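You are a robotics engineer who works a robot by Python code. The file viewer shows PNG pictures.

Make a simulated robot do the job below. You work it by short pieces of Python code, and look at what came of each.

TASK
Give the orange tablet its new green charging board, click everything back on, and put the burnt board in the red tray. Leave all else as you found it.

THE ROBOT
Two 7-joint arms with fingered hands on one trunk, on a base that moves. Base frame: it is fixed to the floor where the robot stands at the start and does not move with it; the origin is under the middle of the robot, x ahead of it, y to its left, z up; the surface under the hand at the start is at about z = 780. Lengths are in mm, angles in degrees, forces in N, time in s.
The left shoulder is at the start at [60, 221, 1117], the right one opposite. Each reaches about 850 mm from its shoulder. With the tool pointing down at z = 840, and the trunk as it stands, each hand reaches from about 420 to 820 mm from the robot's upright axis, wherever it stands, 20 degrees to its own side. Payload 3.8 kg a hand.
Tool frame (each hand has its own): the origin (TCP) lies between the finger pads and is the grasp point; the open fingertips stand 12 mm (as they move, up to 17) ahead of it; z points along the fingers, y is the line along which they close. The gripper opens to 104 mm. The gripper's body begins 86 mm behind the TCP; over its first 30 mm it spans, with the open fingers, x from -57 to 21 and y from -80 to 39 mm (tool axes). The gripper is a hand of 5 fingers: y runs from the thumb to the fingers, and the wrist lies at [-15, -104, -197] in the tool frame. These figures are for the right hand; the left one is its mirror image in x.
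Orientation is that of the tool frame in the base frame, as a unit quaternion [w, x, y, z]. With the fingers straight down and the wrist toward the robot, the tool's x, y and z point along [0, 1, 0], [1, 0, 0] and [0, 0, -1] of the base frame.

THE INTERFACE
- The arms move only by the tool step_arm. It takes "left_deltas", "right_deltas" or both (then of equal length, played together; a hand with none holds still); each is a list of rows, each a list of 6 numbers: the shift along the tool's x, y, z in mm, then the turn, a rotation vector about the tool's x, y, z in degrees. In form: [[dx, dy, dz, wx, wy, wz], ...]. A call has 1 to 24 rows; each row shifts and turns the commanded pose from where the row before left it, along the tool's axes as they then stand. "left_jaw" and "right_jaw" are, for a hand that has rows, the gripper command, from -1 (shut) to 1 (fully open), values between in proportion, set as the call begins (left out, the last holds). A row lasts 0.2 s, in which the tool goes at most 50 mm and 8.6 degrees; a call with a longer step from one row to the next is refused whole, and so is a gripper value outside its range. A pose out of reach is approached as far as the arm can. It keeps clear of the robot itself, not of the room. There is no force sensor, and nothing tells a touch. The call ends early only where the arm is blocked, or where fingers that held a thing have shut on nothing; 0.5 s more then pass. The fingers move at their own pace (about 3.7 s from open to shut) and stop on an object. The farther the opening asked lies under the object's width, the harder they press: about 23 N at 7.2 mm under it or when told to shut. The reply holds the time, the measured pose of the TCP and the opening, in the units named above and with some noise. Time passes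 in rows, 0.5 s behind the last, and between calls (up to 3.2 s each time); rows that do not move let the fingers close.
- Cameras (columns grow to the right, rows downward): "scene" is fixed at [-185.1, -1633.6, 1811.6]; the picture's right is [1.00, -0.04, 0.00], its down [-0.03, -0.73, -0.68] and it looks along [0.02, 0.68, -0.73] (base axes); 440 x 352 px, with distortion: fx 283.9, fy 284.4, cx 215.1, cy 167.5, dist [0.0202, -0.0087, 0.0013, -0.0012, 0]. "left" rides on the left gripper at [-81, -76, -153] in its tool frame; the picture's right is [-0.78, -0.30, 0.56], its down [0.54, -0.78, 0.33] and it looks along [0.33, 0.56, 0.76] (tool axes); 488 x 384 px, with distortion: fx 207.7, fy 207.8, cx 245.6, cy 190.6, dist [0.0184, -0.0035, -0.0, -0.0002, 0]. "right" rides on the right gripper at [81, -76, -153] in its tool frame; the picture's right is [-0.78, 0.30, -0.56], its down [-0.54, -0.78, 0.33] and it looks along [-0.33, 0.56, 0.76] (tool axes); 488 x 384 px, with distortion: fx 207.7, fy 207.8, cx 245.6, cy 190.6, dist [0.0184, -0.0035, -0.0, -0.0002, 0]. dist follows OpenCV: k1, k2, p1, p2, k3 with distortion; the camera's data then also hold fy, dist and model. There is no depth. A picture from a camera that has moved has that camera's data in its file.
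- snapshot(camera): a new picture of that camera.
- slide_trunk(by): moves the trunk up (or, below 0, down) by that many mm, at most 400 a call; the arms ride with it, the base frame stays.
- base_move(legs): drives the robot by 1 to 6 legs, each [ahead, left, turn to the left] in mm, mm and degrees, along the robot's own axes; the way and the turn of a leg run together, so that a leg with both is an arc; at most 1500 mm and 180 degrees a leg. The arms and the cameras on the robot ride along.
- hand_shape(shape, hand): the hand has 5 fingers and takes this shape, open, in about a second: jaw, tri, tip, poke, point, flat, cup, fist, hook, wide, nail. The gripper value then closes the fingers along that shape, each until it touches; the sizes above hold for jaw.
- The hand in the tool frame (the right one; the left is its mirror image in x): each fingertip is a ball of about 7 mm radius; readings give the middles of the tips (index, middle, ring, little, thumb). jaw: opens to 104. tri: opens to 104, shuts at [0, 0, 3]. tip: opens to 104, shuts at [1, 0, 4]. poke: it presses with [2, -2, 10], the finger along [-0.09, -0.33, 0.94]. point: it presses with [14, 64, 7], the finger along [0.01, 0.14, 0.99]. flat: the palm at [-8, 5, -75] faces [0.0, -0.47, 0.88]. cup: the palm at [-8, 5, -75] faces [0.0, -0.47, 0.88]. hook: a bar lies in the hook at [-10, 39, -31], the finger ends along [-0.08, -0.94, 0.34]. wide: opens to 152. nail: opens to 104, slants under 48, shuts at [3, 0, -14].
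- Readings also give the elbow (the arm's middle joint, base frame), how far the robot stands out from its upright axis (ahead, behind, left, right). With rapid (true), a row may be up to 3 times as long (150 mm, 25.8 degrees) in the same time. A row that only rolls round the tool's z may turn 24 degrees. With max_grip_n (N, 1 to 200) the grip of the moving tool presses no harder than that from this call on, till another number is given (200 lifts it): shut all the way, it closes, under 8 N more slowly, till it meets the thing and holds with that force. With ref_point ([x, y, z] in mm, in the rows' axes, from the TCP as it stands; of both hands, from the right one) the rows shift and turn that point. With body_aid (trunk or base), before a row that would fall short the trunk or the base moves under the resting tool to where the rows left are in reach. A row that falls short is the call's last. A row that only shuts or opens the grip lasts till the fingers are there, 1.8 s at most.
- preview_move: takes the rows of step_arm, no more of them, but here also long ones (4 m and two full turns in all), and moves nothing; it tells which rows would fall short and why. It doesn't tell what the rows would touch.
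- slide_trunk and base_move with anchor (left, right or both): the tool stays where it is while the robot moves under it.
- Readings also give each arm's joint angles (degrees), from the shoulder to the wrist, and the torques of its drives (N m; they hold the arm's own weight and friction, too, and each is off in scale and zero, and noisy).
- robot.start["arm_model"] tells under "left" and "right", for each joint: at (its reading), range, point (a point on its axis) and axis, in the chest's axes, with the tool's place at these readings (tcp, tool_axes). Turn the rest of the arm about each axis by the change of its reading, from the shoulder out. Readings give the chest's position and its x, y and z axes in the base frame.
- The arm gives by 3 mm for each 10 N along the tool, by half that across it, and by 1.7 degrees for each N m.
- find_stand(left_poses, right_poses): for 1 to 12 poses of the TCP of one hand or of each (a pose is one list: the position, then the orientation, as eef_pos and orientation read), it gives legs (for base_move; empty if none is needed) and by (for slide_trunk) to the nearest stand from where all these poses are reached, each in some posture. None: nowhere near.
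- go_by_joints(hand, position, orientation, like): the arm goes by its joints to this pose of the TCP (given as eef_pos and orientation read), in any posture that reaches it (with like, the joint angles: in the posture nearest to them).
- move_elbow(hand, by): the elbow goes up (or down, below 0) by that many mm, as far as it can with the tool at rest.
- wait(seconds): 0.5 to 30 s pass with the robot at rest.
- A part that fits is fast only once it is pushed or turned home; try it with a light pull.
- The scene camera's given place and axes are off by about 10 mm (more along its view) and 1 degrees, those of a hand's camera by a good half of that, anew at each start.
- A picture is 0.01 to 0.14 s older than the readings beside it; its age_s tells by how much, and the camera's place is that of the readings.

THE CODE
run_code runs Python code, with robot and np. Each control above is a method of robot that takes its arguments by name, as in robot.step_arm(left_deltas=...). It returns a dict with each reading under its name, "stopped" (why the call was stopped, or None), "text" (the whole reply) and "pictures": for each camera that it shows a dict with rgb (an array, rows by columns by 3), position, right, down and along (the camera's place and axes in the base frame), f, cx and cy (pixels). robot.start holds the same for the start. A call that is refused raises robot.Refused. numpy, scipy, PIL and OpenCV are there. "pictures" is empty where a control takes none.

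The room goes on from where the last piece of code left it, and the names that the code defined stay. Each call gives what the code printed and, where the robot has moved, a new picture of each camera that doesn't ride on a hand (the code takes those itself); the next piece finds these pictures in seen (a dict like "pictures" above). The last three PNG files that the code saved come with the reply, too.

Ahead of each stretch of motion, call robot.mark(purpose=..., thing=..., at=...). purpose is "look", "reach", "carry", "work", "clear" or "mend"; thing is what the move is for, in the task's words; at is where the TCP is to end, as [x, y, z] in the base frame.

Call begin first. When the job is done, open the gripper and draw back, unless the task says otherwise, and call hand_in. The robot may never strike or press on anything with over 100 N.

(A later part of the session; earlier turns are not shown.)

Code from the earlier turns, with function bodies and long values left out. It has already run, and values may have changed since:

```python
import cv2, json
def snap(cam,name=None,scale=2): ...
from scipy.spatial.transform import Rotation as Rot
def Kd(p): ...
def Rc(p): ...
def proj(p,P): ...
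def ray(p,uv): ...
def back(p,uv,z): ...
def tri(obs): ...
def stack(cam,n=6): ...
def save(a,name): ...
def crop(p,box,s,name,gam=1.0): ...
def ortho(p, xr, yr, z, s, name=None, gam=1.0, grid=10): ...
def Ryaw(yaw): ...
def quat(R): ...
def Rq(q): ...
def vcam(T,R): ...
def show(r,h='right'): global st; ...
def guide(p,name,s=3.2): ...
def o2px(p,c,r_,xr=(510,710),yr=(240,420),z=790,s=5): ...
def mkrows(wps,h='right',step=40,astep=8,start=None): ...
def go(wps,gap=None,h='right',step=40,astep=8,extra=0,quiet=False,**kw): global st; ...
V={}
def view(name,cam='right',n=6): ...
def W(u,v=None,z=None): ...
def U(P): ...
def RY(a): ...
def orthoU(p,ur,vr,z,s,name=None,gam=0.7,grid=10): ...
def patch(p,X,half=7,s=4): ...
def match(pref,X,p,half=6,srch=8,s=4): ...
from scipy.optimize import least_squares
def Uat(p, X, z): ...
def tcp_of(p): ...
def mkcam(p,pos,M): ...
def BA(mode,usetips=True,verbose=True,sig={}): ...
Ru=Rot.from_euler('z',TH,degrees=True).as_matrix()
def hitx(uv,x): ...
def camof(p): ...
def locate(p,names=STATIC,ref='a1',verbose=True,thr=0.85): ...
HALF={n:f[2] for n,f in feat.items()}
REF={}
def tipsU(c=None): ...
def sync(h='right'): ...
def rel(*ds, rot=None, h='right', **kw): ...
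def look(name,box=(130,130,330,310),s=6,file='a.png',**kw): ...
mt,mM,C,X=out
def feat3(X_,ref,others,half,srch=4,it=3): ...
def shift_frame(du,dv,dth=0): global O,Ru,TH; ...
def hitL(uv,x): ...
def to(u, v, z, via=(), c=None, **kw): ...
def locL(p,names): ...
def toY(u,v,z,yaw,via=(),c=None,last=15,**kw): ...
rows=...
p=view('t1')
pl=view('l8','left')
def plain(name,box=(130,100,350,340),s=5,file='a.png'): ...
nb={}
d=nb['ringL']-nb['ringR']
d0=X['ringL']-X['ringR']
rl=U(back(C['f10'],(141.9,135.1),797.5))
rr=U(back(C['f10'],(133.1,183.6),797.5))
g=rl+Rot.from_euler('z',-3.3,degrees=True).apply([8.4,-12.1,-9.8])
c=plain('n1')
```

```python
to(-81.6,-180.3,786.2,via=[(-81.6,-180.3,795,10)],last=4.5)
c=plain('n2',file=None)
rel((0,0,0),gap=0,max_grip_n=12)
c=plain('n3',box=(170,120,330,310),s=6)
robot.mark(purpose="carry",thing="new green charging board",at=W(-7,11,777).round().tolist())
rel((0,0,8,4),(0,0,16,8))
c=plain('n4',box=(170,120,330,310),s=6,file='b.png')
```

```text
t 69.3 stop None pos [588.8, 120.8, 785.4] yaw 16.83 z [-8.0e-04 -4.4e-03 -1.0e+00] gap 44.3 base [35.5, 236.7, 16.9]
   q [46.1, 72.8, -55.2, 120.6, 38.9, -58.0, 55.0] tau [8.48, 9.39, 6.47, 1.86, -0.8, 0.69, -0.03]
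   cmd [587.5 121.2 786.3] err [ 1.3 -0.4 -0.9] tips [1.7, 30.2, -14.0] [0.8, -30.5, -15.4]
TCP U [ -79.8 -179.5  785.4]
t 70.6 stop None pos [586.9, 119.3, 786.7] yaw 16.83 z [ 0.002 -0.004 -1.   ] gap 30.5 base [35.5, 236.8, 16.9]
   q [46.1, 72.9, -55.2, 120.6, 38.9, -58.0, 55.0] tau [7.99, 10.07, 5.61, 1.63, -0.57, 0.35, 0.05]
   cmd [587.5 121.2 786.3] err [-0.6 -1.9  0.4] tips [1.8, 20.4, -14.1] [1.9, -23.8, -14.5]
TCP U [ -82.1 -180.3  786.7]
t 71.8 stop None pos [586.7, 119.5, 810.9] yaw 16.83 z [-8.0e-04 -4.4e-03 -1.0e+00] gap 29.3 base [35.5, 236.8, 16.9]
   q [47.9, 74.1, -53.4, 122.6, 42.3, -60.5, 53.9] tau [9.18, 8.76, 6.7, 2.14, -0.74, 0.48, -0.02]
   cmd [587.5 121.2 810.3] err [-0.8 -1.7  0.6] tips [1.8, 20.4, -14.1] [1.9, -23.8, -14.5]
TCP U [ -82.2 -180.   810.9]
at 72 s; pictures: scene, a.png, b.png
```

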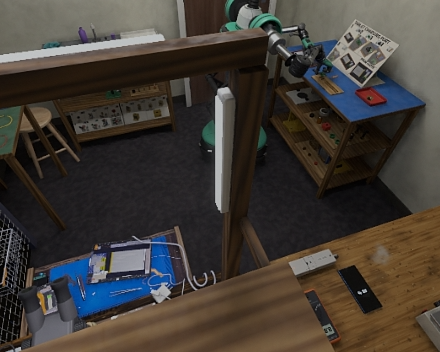

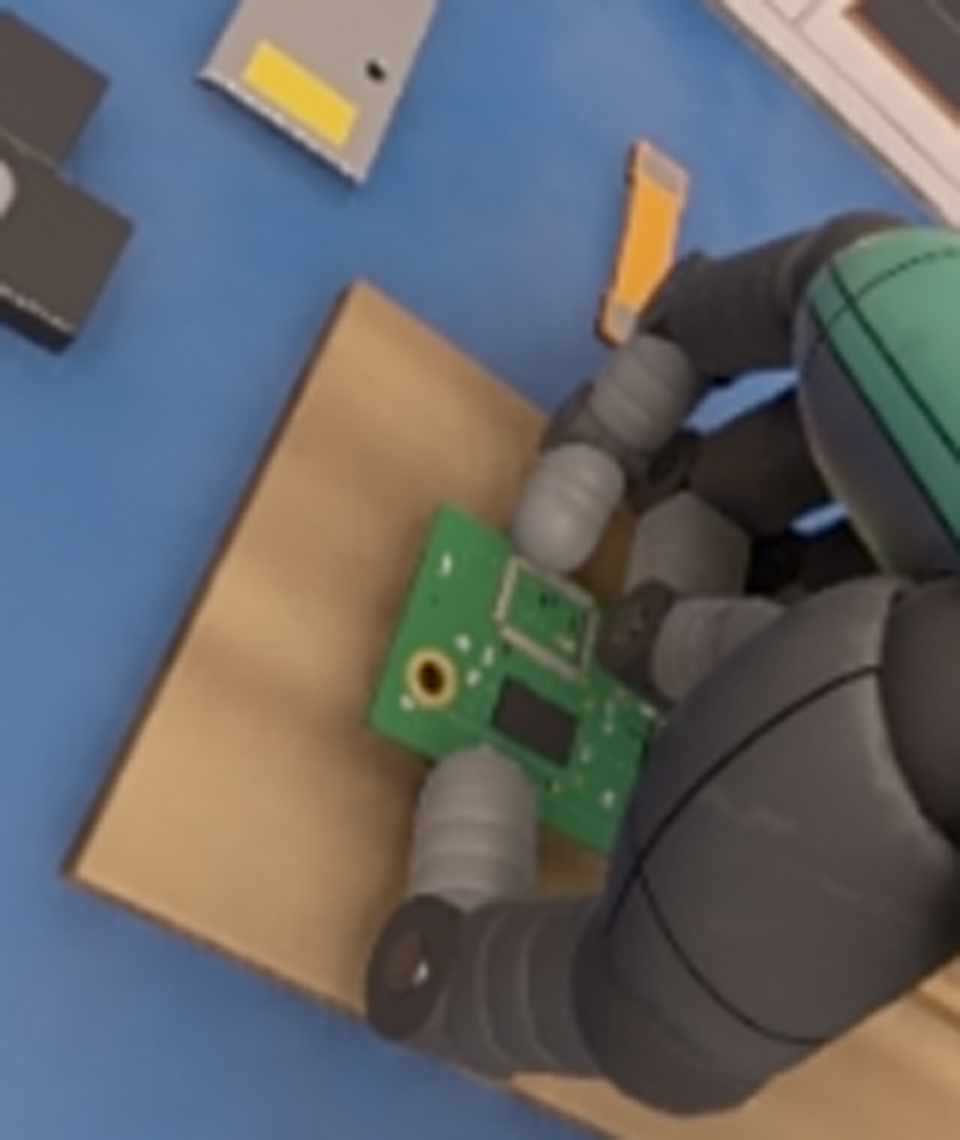

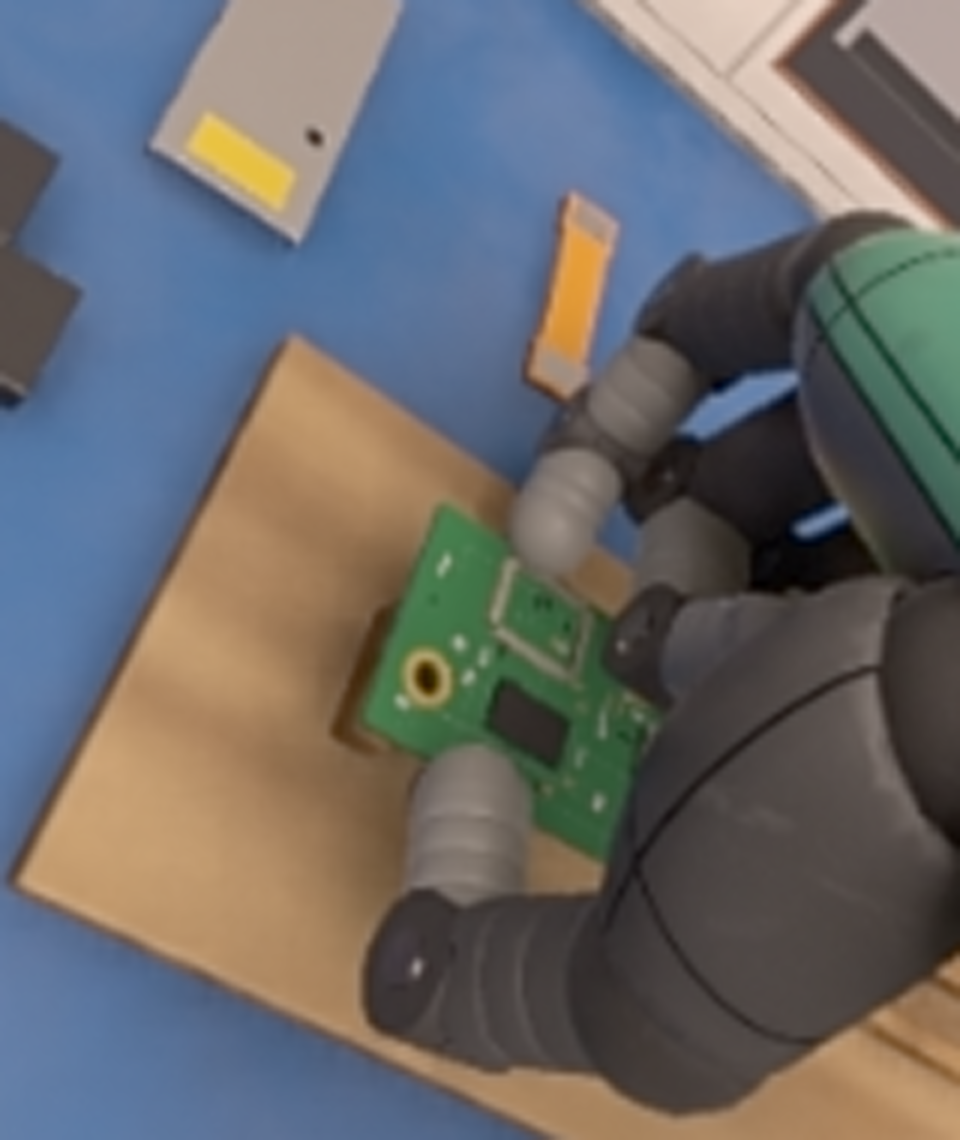

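```python
toY(-6.8,10.9,789,0,via=[(-72,-155,818,-3.5,35),(-12,-2,812,0,45),(-6.8,10.9,799,0,20)],last=10)
def addfeat(n,ref,P,h): X[n]=np.array(P,float);REF[n]=ref;HALF[n]=h
addfeat('cr1','b1',Uat(C['b1'],(-41.3,30.5,787),784),4);addfeat('cr2','b1',Uat(C['b1'],(-64.5,30.5,787),784),4)
addfeat('bl1','b1',(58,23,786.5),6);addfeat('wire','b1',(42,54,787.5),4);addfeat('bat5','b1',(-51,69,788),5);addfeat('wc','b1',(-77,-28,790.2),5)
ST7=['bat1','canBL','canBR','canTL','canTR','cr1','cr2','bl1','wire','bat5','wc']
for k in ('b2','b3'): C[k]=locate(V[k],ST7+['ringL','bBL'])
C['b4']=locate(V['b4'],ST7)
c=look('n5',names=ST7,box=(170,120,330,310),s=6)
from scipy.ndimage import map_coordinates,gaussian_filter
def grid(rects,d=0.5):
    G=[]
    for u0,u1,v0,v1,z in rects:
        a,b=np.meshgrid(np.arange(u0,u1,d),np.arange(v0,v1,d));G.append(np.c_[a.ravel(),b.ravel(),np.full(a.size,z)])
    return G
def samp(img,uv): return np.stack([map_coordinates(img[...,k],[uv[:,1],uv[:,0]],order=1) for k in range(3)],-1)
def nrm(a):
    a=a-a.mean(0);return a/np.sqrt((a*a).mean())
def pose_apply(x,P,ctr): return Rot.from_rotvec(x[3:],degrees=True).apply(P-ctr)+ctr+x[:3]
def dense(cref,xref,c,x0,rects,ctr,prior=None,verbose=True):
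    # part points are given at the seated place in U; x = shift and turn about ctr
    G=grid(rects);x=np.array(x0,float);ctr=np.array(ctr,float);x0=x.copy()
    for sg in (2.0,1.0,0.6):
        I0=gaussian_filter(cref['rgb']**0.7,(sg,sg,0));I1=gaussian_filter(c['rgb']**0.7,(sg,sg,0))
        T=[nrm(samp(I0,proj(cref,W(pose_apply(np.array(xref,float),g,ctr))))) for g in G]
        def res(x):
            r=[(nrm(samp(I1,proj(c,W(pose_apply(x,g,ctr)))))-t).ravel()/np.sqrt(t.size) for g,t in zip(G,T)]
            r.append((x-x0)*(np.array(prior) if prior is not None else 0.002))
            return np.concatenate(r)
        s=least_squares(lambda y:res(y-100+x),np.full(6,100.),diff_step=2e-4);x=s.x-100+x
    if verbose: print('pose',x.round(2),'mis',[round(float(np.mean((nrm(samp(I1,proj(c,W(pose_apply(x,g,ctr)))))-t)**2)/2),2) for g,t in zip(G,T)])
    return x
bctr=(X['ringL']+X['ringR'])/2
# pose of the new board on its stand from its two rings
def ringfit(c,guess,n):
    t=patch(C['b1'],X[n],4,8)[...,0];im=patch(c,guess,7,8)[...,0]
    m=cv2.matchTemplate(im,t,cv2.TM_CCOEFF_NORMED);i,j=np.unravel_index(m.argmax(),m.shape)
    return np.array([guess[0]-(i/8-3),guess[1]-(j/8-3),guess[2]]),m.max()
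a,s1=ringfit(C['n1'],(-89,-167.7,796.5),'ringL');b,s2=ringfit(C['n1'],(-72.7,-206.3,796.5),'ringR');d=a-b
ang=np.degrees(np.arctan2(d[1],d[0])-np.arctan2(d0[1],d0[0]));print(a,b,s1,s2,np.linalg.norm(d),ang)
xn1=np.r_[(a+b)/2-bctr,0,0,ang]
BR=[(-23,-9,17,28,787.2),(-14,6,12,29,787.2),(-6,6,-4,17,788),(-19,-7,-5,13,788),(-20,-6,-15,-5,787.2),(5,14,25,33,787.2),(-29,-21,25,33,787.2)]
xb=dense(C['n1'],xn1,c,[0,0,11.5,0,0,0],BR,bctr)
print('old board in b4');xo=dense(C['b1'],np.zeros(6),C['b4'],[0,0,11.5,0,0,0],BR,bctr)
print('old board in b3');xo=dense(C['b1'],np.zeros(6),C['b3'],[0,0,0,0,0,0],BR,bctr)
pl=view('l9','left');crop(pl,(180,80,290,190),9,'b.png',0.6)
```

```text
t 73.7 stop None pos [593.3, 325.0, 789.2] yaw 20.36 z [ 0.0059 -0.009  -0.9999] gap 29.3 base [35.5, 236.8, 16.9]
   q [59.6, 34.7, -64.2, 103.4, 27.2, -76.4, 57.4] tau [12.38, 1.29, 5.72, 3.27, -1.01, 0.49, 0.1]
   cmd [590.9 326.4 788.4] err [ 2.4 -1.4  0.8] tips [1.8, 20.4, -14.1] [1.9, -23.8, -14.5]
locate 12 dU [-0.14 -0.07  0.73] drot [0.04 0.15 0.32] rms 0.09 TCP U [ -7.54  11.25 778.03]
locate 12 dU [-0.14 -0.1   0.78] drot [-0.01  0.15  0.36] rms 0.18 TCP U [ -7.22  11.21 777.88]
locate 10 dU [ 0.45 -0.3  -0.24] drot [-0.03  0.26  0.33] rms 0.16 TCP U [ -7.21  10.9  789.26]
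locate 11 dU [-0.66 -0.54 -0.62] drot [0.07 0.09 0.35] rms 0.11 TCP U [ -4.37   9.49 788.58]
tips (array([ 16. ,  11.5, 802.7]), array([-28.2,  11.5, 803. ]))
[ -88.625 -167.7    796.5  ] [ -69.7 -203.3  796.5] 0.9239519 0.41495636 40.31768377523691 1.0532659420497839
pose [-0.74  5.66 18.67  4.56  1.39  7.15] mis [0.06, 0.27, 0.21, 0.04, 0.15, 0.53, 0.91]
old board in b4
pose [ 0.41 -0.84  9.94 -0.06 -1.51  0.59] mis [0.1, 0.13, 0.05, 0.07, 0.28, 0.02, 0.13]
old board in b3
pose [ 1.1  -1.43 -2.5  -0.65 -1.83  0.52] mis [0.04, 0.13, 0.05, 0.07, 0.29, 0.02, 0.01]
at 74 s; pictures: scene, a.png, b.png
```

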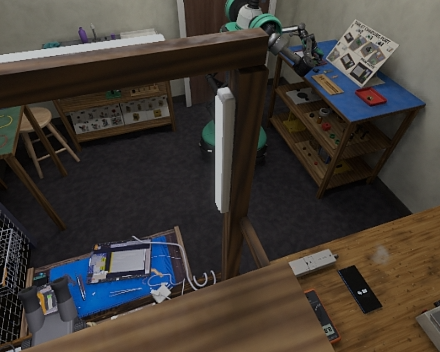

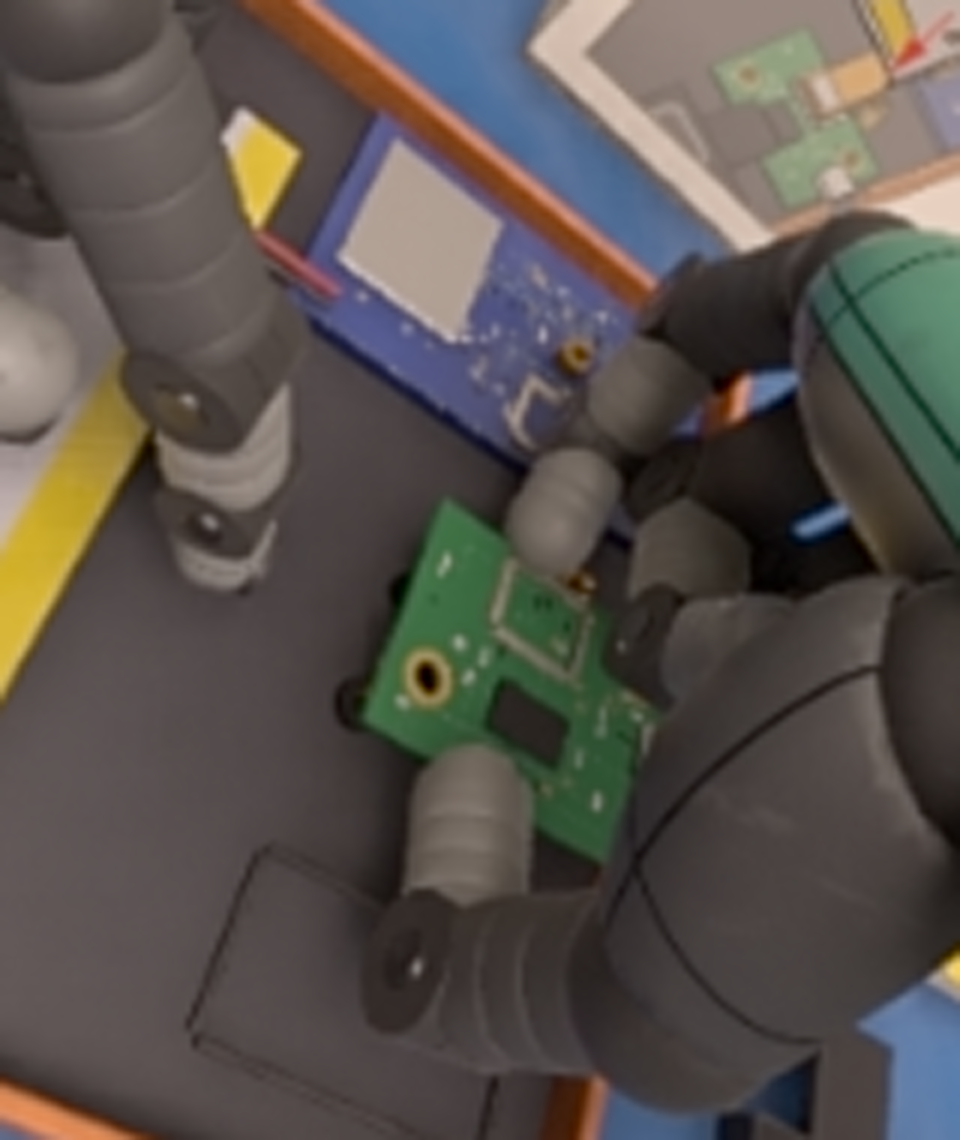

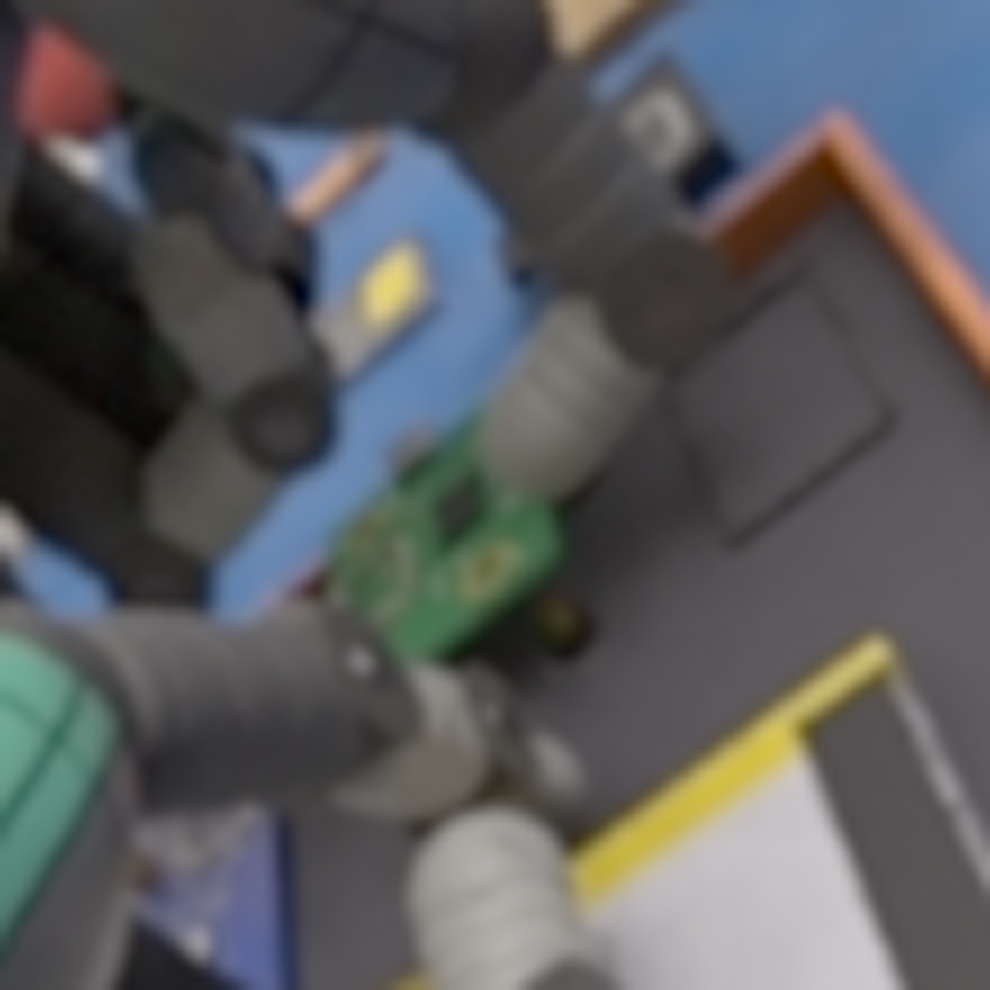

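```python
def pxshift(p0,p1,uv,h=5,sr=4,ch=0,s=8):
    def g(p,hh):
        a=np.arange(-hh*s,hh*s+1)/s;mx,my=np.meshgrid((uv[0]+a).astype(np.float32),(uv[1]+a).astype(np.float32))
        im=p['rgb'].astype(np.float32)
        return cv2.remap(im if ch is None else im[...,ch],mx,my,cv2.INTER_CUBIC)
    m=cv2.matchTemplate(g(p1,h+sr),g(p0,h),cv2.TM_CCOEFF_NORMED);i,j=np.unravel_index(m.argmax(),m.shape)
    return np.array([j/s-sr,i/s-sr]),round(float(m.max()),2)
for n,uv,h,ch in [('ring',(241,232.4),5,0),('TL',(244,203),3,1),('BL',(230,239.6),3,1),('sock',(254,223),4,0),('sock2',(265,231),3,0),('dash',(243.6,213.7),3,0),('edge',(265,259),3,1)]:
    print(n,pxshift(V['b3'],V['n5'],uv,h,2,ch))
def drot(c,cref): return Rot.from_matrix(cref['R']@c['R'].T).as_rotvec(degrees=True)@Ru
print(drot(C['n5'],C['b3']))
to(-7.2,11.3,782.5,last=3.5)
c=look('n6',names=ST7,box=(170,120,330,310),s=6);print(drot(c,C['b3']))
pl=view('l10','left');crop(pl,(180,80,290,190),9,'b.png',0.6)
```

```text
ring (array([ 0.125, -0.125]), 0.91)
TL (array([-0.125, -0.5  ]), 0.97)
BL (array([-0.25 ,  0.125]), 0.93)
sock (array([-0.25,  0.  ]), 0.94)
sock2 (array([-0.5  ,  0.125]), 0.85)
dash (array([ 0.  , -0.25]), 0.98)
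edge (array([0.875, 0.25 ]), 0.62)
[ 0.14578835 -0.05791991  0.17127127]
t 74.5 stop None pos [588.2, 325.5, 782.9] yaw 20.36 z [ 0.0054 -0.0062 -1.    ] gap 29.3 base [35.5, 236.8, 16.9]
   q [58.9, 34.6, -64.5, 103.7, 26.4, -76.2, 58.0] tau [11.92, 1.77, 6.38, 2.84, -0.91, 0.57, -0.01]
   cmd [587.7 327.1 782.4] err [ 0.5 -1.6  0.5] tips [1.8, 20.4, -14.1] [1.9, -23.8, -14.5]
locate 10 dU [ 0.34 -0.55  0.46] drot [0.08 0.09 0.35] rms 0.11 TCP U [ -7.97  11.75 783.36]
tips (array([ 12.4,  13.7, 797.5]), array([-31.8,  13.7, 797.8]))
[-0.01615714 -0.02964424  0.1688569 ]
at 74 s; pictures: scene, a.png, b.png
```

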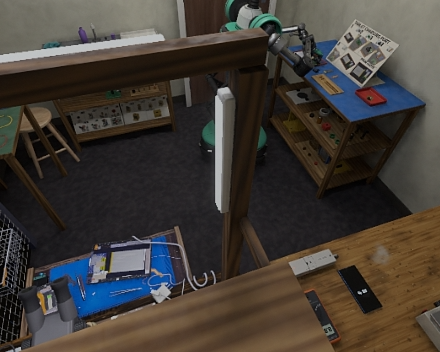

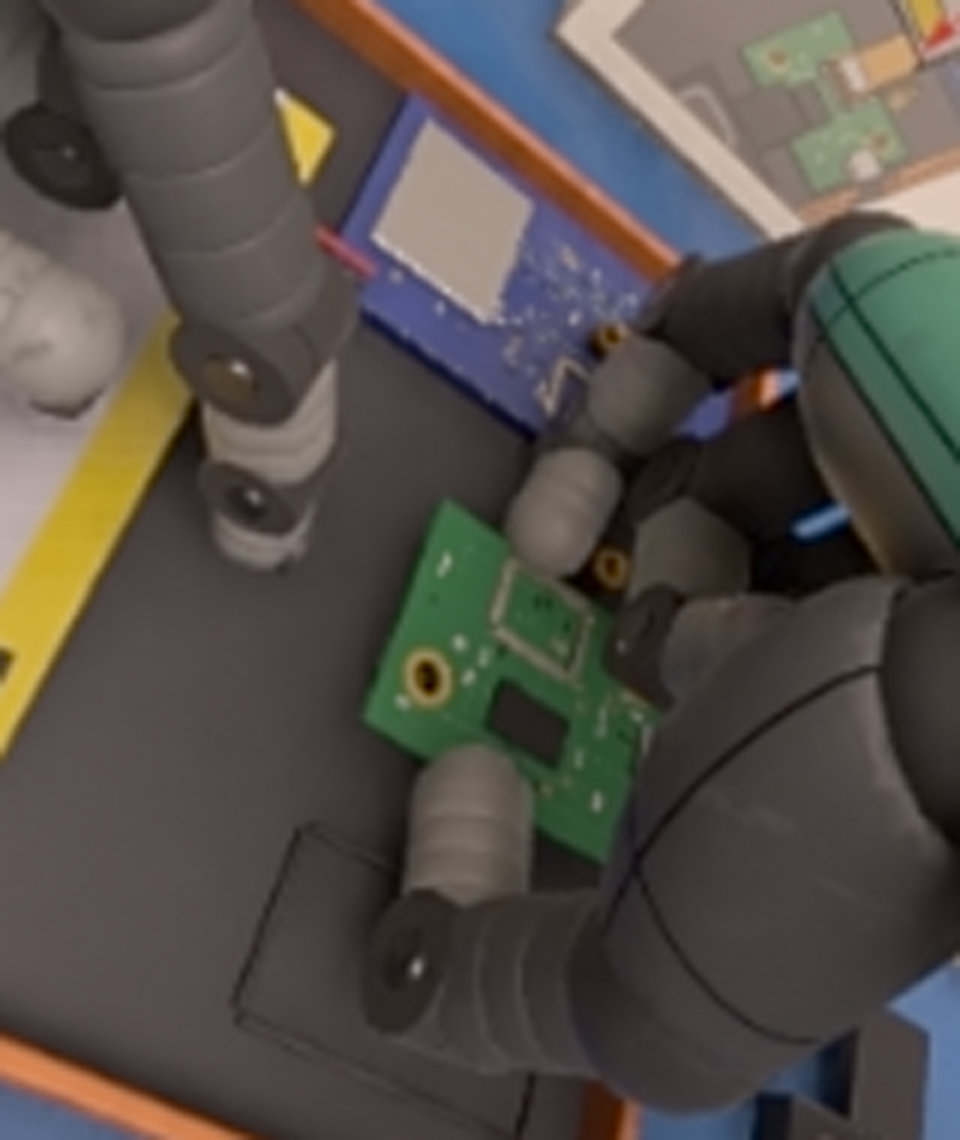

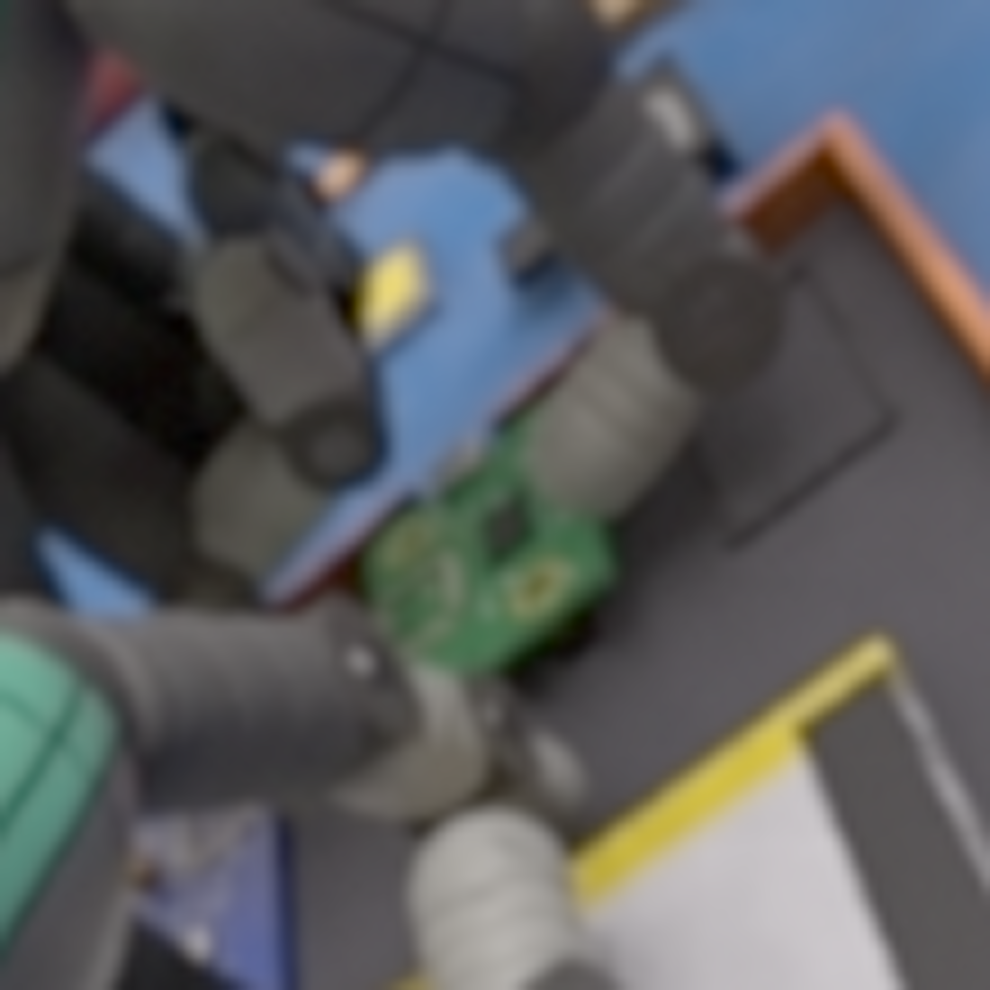

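```python
rel((0.7,-0.5,-1.5),(0,0,-5,1.7),rot=(0,0,0.17))
c=look('n7',names=ST7,box=(170,120,330,310),s=6);print(drot(c,C['b3']))
for n,uv,h,ch in [('ring',(241,232.4),5,0),('TL',(244,203),3,1),('BL',(230,239.6),3,1),('sock',(254,223),4,0),('sock2',(265,231),3,0)]:
    print(n,pxshift(V['b3'],V['n7'],uv,h,3,ch))
pl=view('l11','left')
def pair(ks,box,s,name,gam=0.6):
    x0,y0,x1,y1=box
    save(np.hstack([cv2.resize((255*(V[k]['rgb'][y0:y1,x0:x1]/255)**gam).astype(np.float32),None,fx=s,fy=s,interpolation=cv2.INTER_CUBIC) for k in ks]),name)
pair(['l6','l11'],(212,115,267,170),12,'b.png')
```

```text
t 75.5 stop None pos [588.2, 324.9, 777.2] yaw 20.37 z [ 0.0099 -0.0069 -0.9999] gap 29.0 base [35.5, 236.8, 16.9]
   q [58.5, 34.5, -64.7, 103.1, 25.8, -75.4, 58.0] tau [10.04, 1.26, 4.78, 1.79, -0.79, 0.6, 0.03]
   cmd [588.5 326.9 775.9] err [-0.3 -2.   1.3] tips [1.8, 20.4, -14.1] [1.9, -23.8, -14.5]
locate 10 dU [ 1.5  -0.64  0.68] drot [0.05 0.09 0.3 ] rms 0.17 TCP U [ -7.02  11.1  777.88]
tips (array([ 13.3,  13. , 792.1]), array([-30.9,  13.1, 792.2]))
[0.12943656 0.18827433 0.22015524]
ring (array([-0.125,  0.   ]), 0.88)
TL (array([-0.5 , -0.25]), 0.97)
BL (array([-0.125,  0.   ]), 0.98)
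sock (array([-0.25, -0.25]), 0.93)
sock2 (array([-0.25 , -0.125]), 0.91)
at 76 s; pictures: scene, a.png, b.png
```

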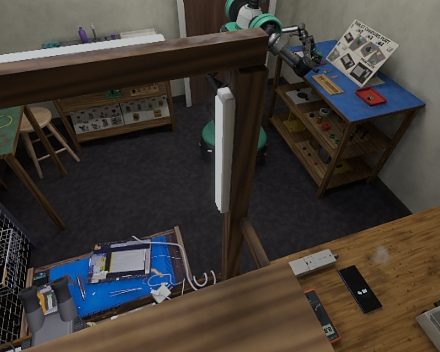

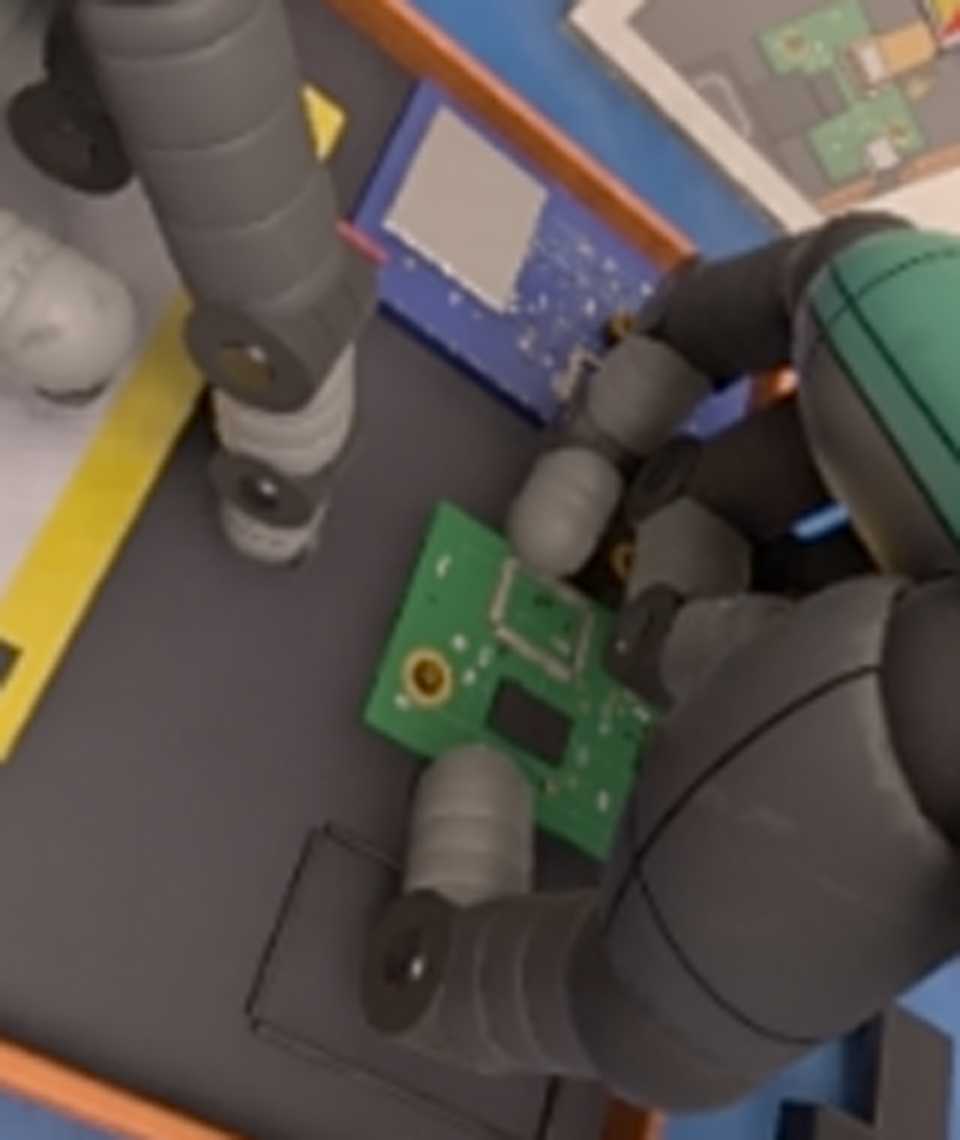

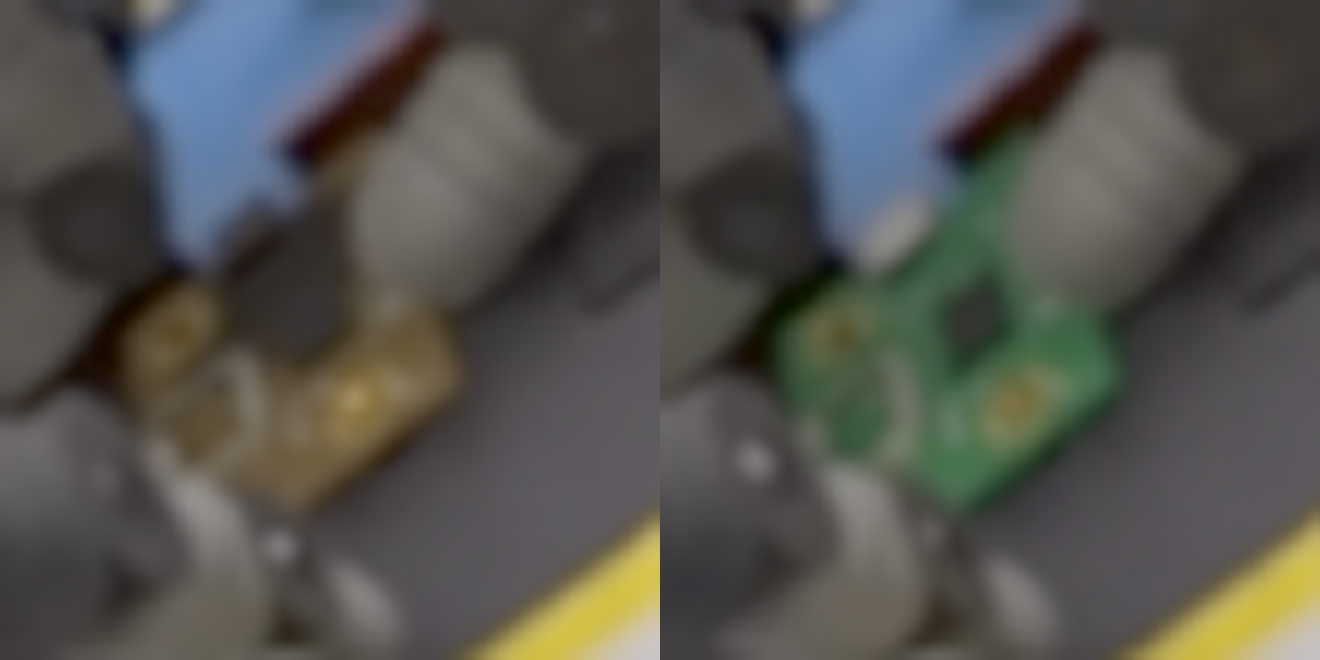

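```python
robot.mark(purpose="work",thing="new green charging board: press home and check",at=W(-7,11,777).round().tolist())
def lshift(k0,k1,pts):
    s0=np.mean([pxshift(V[k0],V[k1],uv,5,2,None,16)[0] for uv in [(272,95),(277,153)]],0)
    print('left shifts',k0,k1,'static',s0,[(pxshift(V[k0],V[k1],uv,h,3,None,16)[0]-s0).round(2).tolist() for uv,h in pts])
BP=[((241,148),5),((226,142),3)]
rel((0,0,-3.6,1.2),extra=1)
c=look('n8',names=ST7,file=None);view('l12','left');lshift('l11','l12',BP)
print([pxshift(V['n7'],V['n8'],uv,h,3,None,16) for uv,h in [((241,232.4),5),((257,240),6)]])
rel((0,0,4,2),(0,0,2,1))
c=look('n9',names=ST7,box=(170,120,330,310),s=6);view('l13','left');lshift('l11','l13',BP)
print([pxshift(V['n7'],V['n9'],uv,h,3,None,16) for uv,h in [((241,232.4),5),((257,240),6)]])
```

```text
t 76.4 stop None pos [588.4, 325.2, 776.7] yaw 20.37 z [ 0.0149 -0.0031 -0.9999] gap 30.3 base [35.5, 236.7, 16.9]
   q [58.3, 34.4, -64.7, 102.9, 25.6, -75.1, 58.0] tau [8.91, 1.37, 3.83, 2.42, -0.43, 0.21, 0.06]
   cmd [588.5 326.9 772.3] err [-0.1 -1.7  4.4] tips [1.8, 20.4, -14.1] [1.9, -23.8, -14.5]
locate 10 dU [ 1.45 -0.64  0.59] drot [0.08 0.23 0.33] rms 0.13 TCP U [ -6.78  11.31 777.29]
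tips (array([ 13.5,  13.2, 791.6]), array([-30.7,  13.3, 791.6]))
left shifts l11 l12 static [-0.3125   0.34375] [[-0.19, 0.28], [0.31, -0.28]]
[(array([ 0.4375, -0.25  ]), 0.96), (array([ 0.5625, -0.25  ]), 0.99)]
t 77.3 stop None pos [588.2, 325.1, 777.1] yaw 20.27 z [ 0.0082 -0.0057 -1.    ] gap 29.5 base [35.5, 236.8, 16.9]
   q [58.4, 34.4, -64.6, 103.1, 25.8, -75.5, 57.9] tau [11.98, 1.32, 5.94, 2.13, -0.66, 0.27, -0.06]
   cmd [588.5 326.9 778.3] err [-0.3 -1.8 -1.2] tips [1.8, 20.4, -14.1] [1.9, -23.8, -14.5]
locate 10 dU [ 1.55 -0.63  0.65] drot [0.02 0.08 0.41] rms 0.11 TCP U [ -6.9   11.3  777.75]
tips (array([ 13.4,  13.2, 791.9]), array([-30.8,  13.3, 792.1]))
left shifts l11 l13 static [0.03125 0.03125] [[-0.22, 0.28], [-0.34, 0.22]]
[(array([ 0.125 , -0.0625]), 0.98), (array([ 0.1875, -0.125 ]), 0.99)]
at 77 s; pictures: scene, a.png
```

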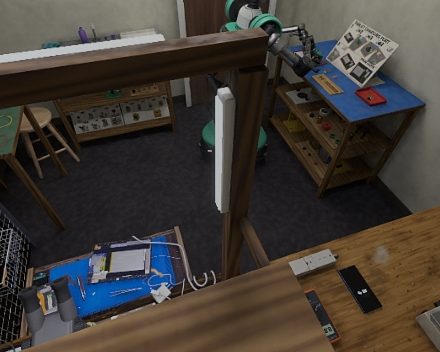

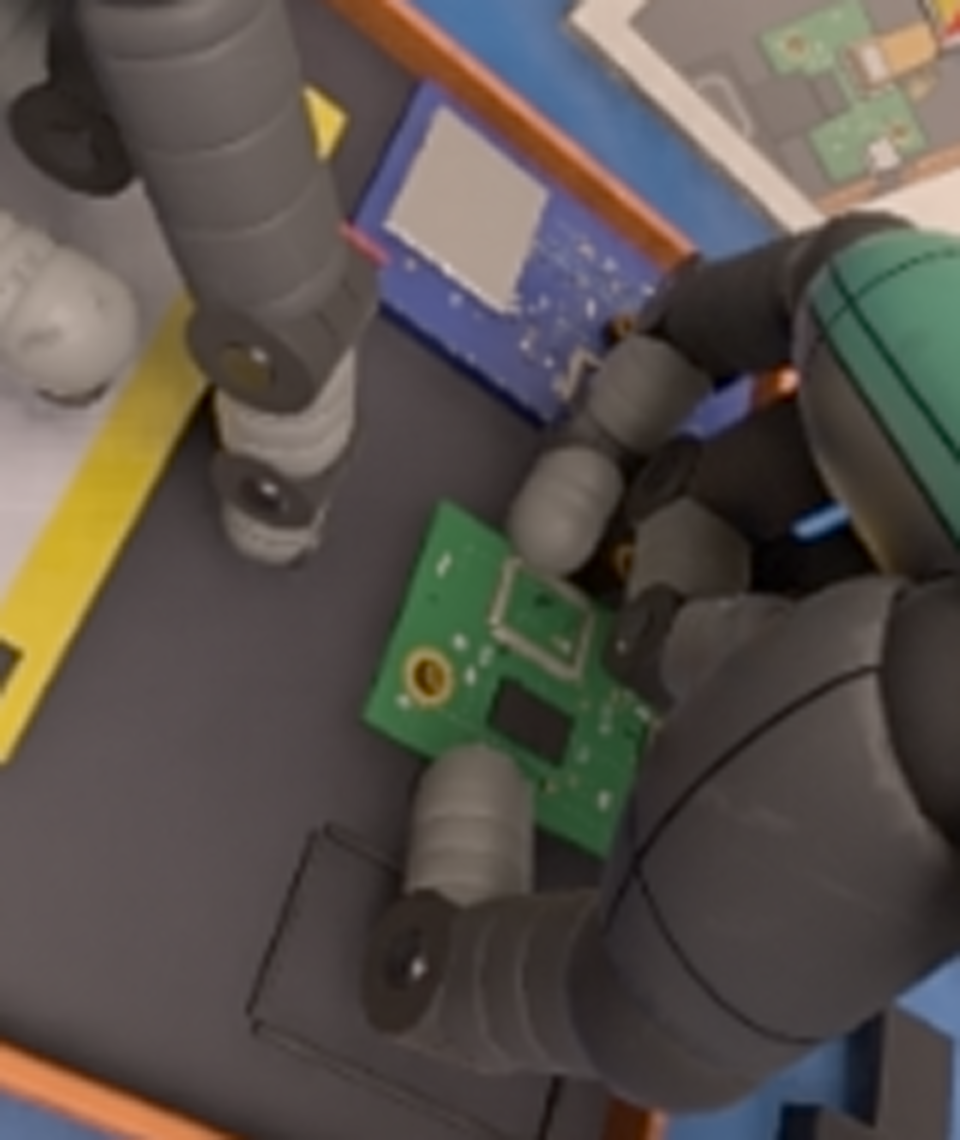

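```python
AM=robot.start['arm_model']
def jac(s,h='right',pt=(2,0,-10)):
    m=AM[h];q=np.array(s[h+'_joint angles'])-m['at'];R=np.eye(3);t=np.zeros(3);ax=[];pp=[]
    for i in range(7):
        a=R@np.array(m['axis'][i]);p=R@np.array(m['point'][i])+t;ax.append(a);pp.append(p)
        D=Rot.from_rotvec(a*q[i],degrees=True).as_matrix();R=D@R;t=D@(t-p)+p
    T=R@(np.array(m['tcp'])+np.array(m['tool_axes']).T@np.array(pt))+t;Ch=np.array(s['chest axes']).T
    return np.array([Ch@np.cross(a,T-p)/1000 for a,p in zip(ax,pp)])
SG=np.array([0.45,1.1,0.3,0.5,0.12,0.12,0.08])
def force(s,s0,h='right'):
    J=jac(s,h)@Ru;dt=np.array(s[h+'_joint torques'])-s0[h+'_joint torques']
    return np.linalg.lstsq(np.vstack([J/SG[:,None],np.diag([1/2,1/2,1/30])]),np.r_[dt/SG,0,0,0],rcond=None)[0].round(1)
print((jac(st)@Ru).round(2).T)
for k,k0 in [('n7','n6'),('n8','n6'),('n9','b4'),('f4','f8'),('s2','s1'),('a5','a3')]: print(k,force(V[k]['st'],V[k0]['st']))
rel((0,0,1.2,0.6))
c=look('n10',names=ST7,file=None);view('l14','left');lshift('l11','l14',BP);print(force(st,V['b4']['st']))
print([pxshift(V['n7'],V['n10'],uv,h,3,None,16) for uv,h in [((241,232.4),5),((257,240),6)]])
```

```text
[[ 0.33  0.07  0.26 -0.16 -0.15  0.09  0.01]
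 [-0.02 -0.59 -0.09  0.33  0.12  0.18  0.03]
 [ 0.49 -0.1   0.37  0.23 -0.08  0.07  0.01]]
n7 [ 1.9  0.9 -5. ]
n8 [-0.4  0.7 -5.7]
n9 [-0.3  0.2 -1.8]
f4 [-0.7  0.6  0.6]
s2 [-0.   0.6 -6.5]
a5 [ 3.1  0.1 -5.5]
t 77.8 stop None pos [588.3, 324.3, 778.3] yaw 20.27 z [ 0.0054 -0.0062 -1.    ] gap 29.1 base [35.5, 236.8, 16.9]
   q [58.4, 34.5, -64.5, 103.3, 25.9, -75.8, 58.0] tau [12.98, 1.04, 6.57, 3.54, -0.65, 0.39, -0.09]
   cmd [588.5 326.9 779.5] err [-0.2 -2.6 -1.2] tips [1.8, 20.4, -14.1] [2.1, -22.7, -14.6]
locate 10 dU [1.12 0.35 0.15] drot [-0.01 -0.01  0.44] rms 0.12 TCP U [ -7.52  11.49 778.45]
tips (array([ 12.8,  13.4, 792.6]), array([-30.3,  13.7, 793. ]))
left shifts l11 l14 static [ 0.28125 -0.1875 ] [[-0.16, -0.44], [-0.16, 0.06]]
[-1.8  0.6  1.2]
[(array([ 0.1875, -0.1875]), 0.98), (array([ 0.125 , -0.1875]), 0.99)]
at 78 s; pictures: scene
```

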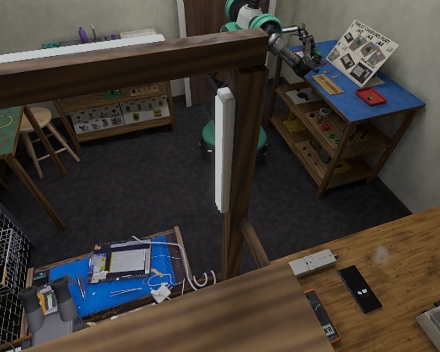

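```python
rel((0,0,1.5,0.75))
c=look('n11',names=ST7,file=None);view('l15','left');lshift('l11','l15',BP);print(force(st,V['b4']['st']))
print([pxshift(V['n7'],V['n11'],uv,h,3,None,16) for uv,h in [((241,232.4),5),((257,240),6)]])
pair(['l13','l15'],(212,115,267,170),12,'b.png')
```

```text
t 78.4 stop None pos [590.1, 325.6, 780.1] yaw 20.27 z [ 0.0054 -0.0062 -1.    ] gap 29.2 base [35.5, 236.8, 16.9]
   q [58.5, 34.5, -64.4, 103.5, 26.1, -76.0, 57.9] tau [12.52, 0.91, 6.32, 3.25, -0.66, 0.43, -0.1]
   cmd [588.5 326.9 781. ] err [ 1.6 -1.3 -0.9] tips [1.8, 20.4, -14.1] [2.1, -22.7, -14.6]
locate 10 dU [-1.17 -0.08  0.49] drot [0.19 0.12 0.49] rms 0.12 TCP U [ -7.66  11.64 780.59]
tips (array([ 12.7,  13.6, 794.7]), array([-30.4,  13.7, 795.2]))
left shifts l11 l15 static [ 0.28125 -0.125  ] [[-1.22, -1.5], [-0.59, -0.62]]
[-1.1  0.8  0.1]
[(array([ 0.25, -0.25]), 0.94), (array([ 0.   , -0.125]), 0.99)]
at 78 s; pictures: scene, b.png
```

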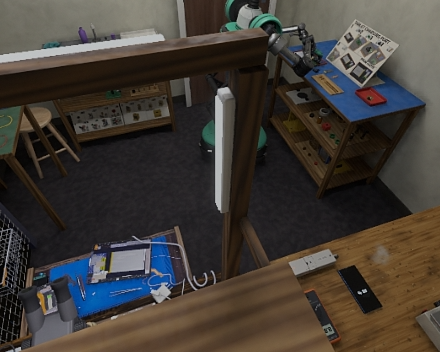

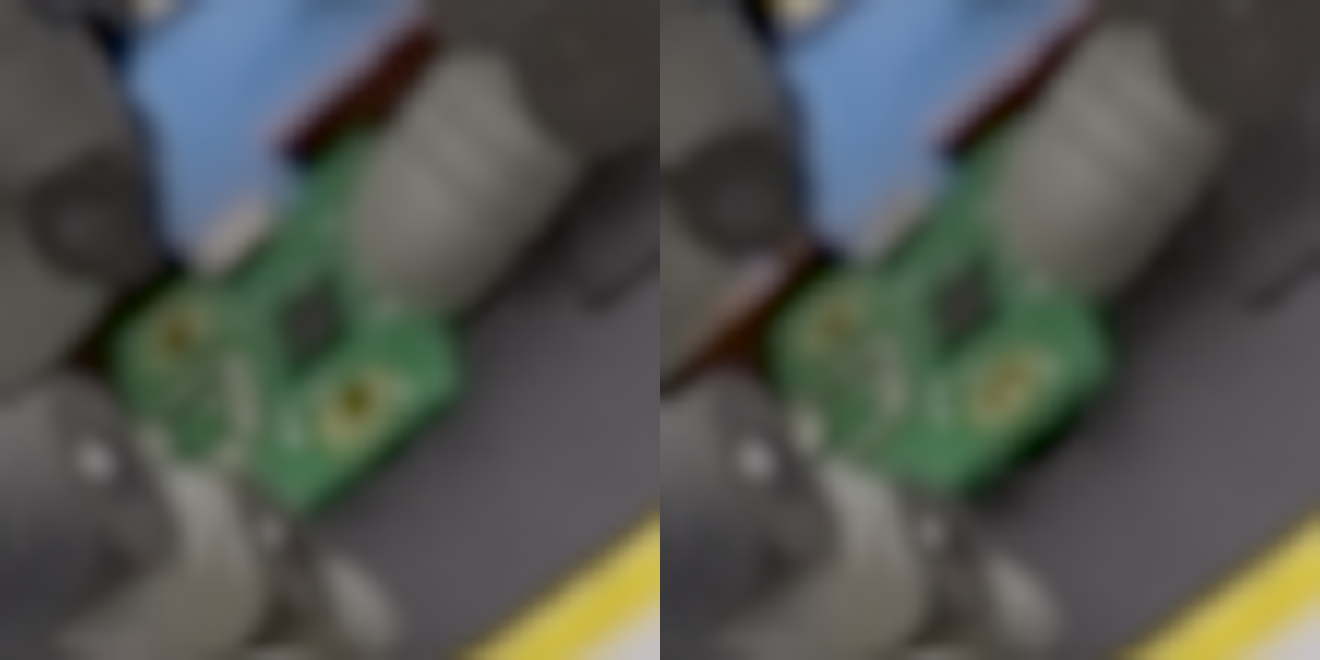

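```python
SR=[(44,82,28,60,788),(50,72,15,29,786.5),(-56,-35,64,95,788),(-68,-38,24,34,784),(-82,-72,-10,40,790.2),(-82,-72,40,100,790.2),(-82,-66,-32,-20,790.2)]
def relocate(c,cref,rects,ctr=(0,0,787)):
    x=dense(cref,np.zeros(6),c,np.zeros(6),rects,ctr,verbose=False)
    D=Ru@Rot.from_rotvec(x[3:],degrees=True).as_matrix().T@Ru.T;cw=W(np.array(ctr,float));f=lambda P:D@(P-cw-Ru@x[:3])+cw
    q=mkcam(c,f(c['position']),Rc(c)@D.T);q['T']=f(c['T']);q['R']=D@c['R'];return q
BR2=[(-23,-9,17,28,787.2),(-14,6,12,29,787.2),(-6,6,-1,17,788),(-19,-7,-5,13,788),(-20,-6,-15,-5,787.2),(3,14,24,34,787.2),(-29,-19,24,34,787.2)]
for k in ('n6','n8','n9','n10','n11'):
    q=relocate(C[k],C['n7'],SR);print(k,U(q['T']).round(2),(U(q['T'])-U(V[k]['cmd'][0])).round(2),force(V[k]['st'],V['n11']['st']))
    dz=U(q['T'])[2]-777.88
    dense(C['n7'],np.zeros(6),q,[0,0,max(dz,0),0,0,0],BR2,bctr)
    dense(C['n7'],np.zeros(6),q,[0,0,0,0,0,0],BR2,bctr,prior=[.002,.002,5,5,5,.002])
```

```text
n6 [ -7.94  11.86 783.37] [ 0.3  -2.13  1.02] [ 2.   0.1 -1.5]
pose [-1.16  1.01  5.45  2.51 -0.51  0.04] mis [0.05, 0.01, 0.02, 0.01, 0.02, 0.0, 0.02]
pose [ 1.59 -2.52  0.   -0.   -0.   -1.04] mis [0.06, 0.03, 0.03, 0.01, 0.04, 0.08, 0.05]
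n8 [ -6.76  11.24 777.3 ] [ 0.79 -2.25  5.05] [ 1.6  0.8 -7.3]
pose [ 0.2   0.36  0.27  0.5  -0.06  0.24] mis [0.02, 0.02, 0.02, 0.01, 0.03, 0.0, 0.01]
pose [ 0.34  0.15 -0.    0.   -0.    0.05] mis [0.02, 0.02, 0.02, 0.01, 0.03, 0.0, 0.01]
n9 [ -6.84  11.22 777.73] [ 0.7  -2.26 -0.52] [ 0.8 -0.5 -1.9]
pose [ 0.53 -0.2  -0.54 -0.37 -0.04  0.01] mis [0.01, 0.02, 0.03, 0.0, 0.01, 0.0, 0.01]
pose [ 0.24  0.17 -0.   -0.    0.    0.14] mis [0.01, 0.02, 0.03, 0.0, 0.01, 0.0, 0.01]
n10 [ -7.52  11.42 778.45] [ 0.02 -2.07 -1.  ] [-0.7 -0.2  1.1]
pose [-0.41  0.36  0.56  0.82  0.45  0.06] mis [0.01, 0.02, 0.02, 0.0, 0.01, 0.0, 0.01]
pose [-0.07 -0.07 -0.    0.    0.   -0.15] mis [0.01, 0.02, 0.02, 0.0, 0.01, 0.01, 0.01]
n11 [ -7.58  11.57 780.59] [-0.03 -1.92 -0.36] [0. 0. 0.]
pose [-0.35  0.38  2.39  1.57  0.43 -0.03] mis [0.03, 0.03, 0.03, 0.0, 0.03, 0.0, 0.01]
pose [ 0.93 -1.23  0.    0.   -0.   -0.54] mis [0.03, 0.03, 0.02, 0.0, 0.03, 0.02, 0.02]
at 78 s; pictures: none, as the robot has not moved
```

```python
def shift2(p0,p1,polys,sg=0.8):
    m=np.zeros((384,488),np.uint8)
    for pl_ in polys: cv2.fillPoly(m,[np.array(pl_,np.int32)],1)
    y,x=np.nonzero(m);uv=np.c_[x,y].astype(float)
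    I0=gaussian_filter(p0['rgb']**0.7,(sg,sg,0));I1=gaussian_filter(p1['rgb']**0.7,(sg,sg,0))
    s=least_squares(lambda d:(nrm(samp(I1,uv+(d-100)/2))-nrm(samp(I0,uv-(d-100)/2))).ravel(),[100.01,100.01],diff_step=1e-3)
    return s.x-100
LS=[[(262,88),(280,88),(290,115),(262,108)],[(266,146),(285,146),(285,168),(262,168)]]
LB=[[(235,151),(240,143),(250,143),(252,148),(238,159)]]
for k in ('l12','l13','l14','l15'):
    s0=shift2(V['l11'],V[k],LS);print(k,s0.round(2),(shift2(V['l11'],V[k],LB)-s0).round(2),(shift2(V['l11'],V[k],[[(228,135),(234,130),(237,133),(231,140)]])-s0).round(2))
pair(['l11','l12','l13','l14'],(218,125,256,163),9,'b.png')
```

```text
l12 [-0.29  0.34] [-0.09  0.24] [ 0.13 -0.24]
l13 [0.06 0.03] [-0.1   0.21] [-0.02 -0.16]
l14 [ 0.3  -0.19] [-0.06 -0.47] [ 0.   -0.26]
l15 [ 0.29 -0.12] [-0.96 -1.33] [-1.02 -1.18]
at 78 s; pictures: b.png
```

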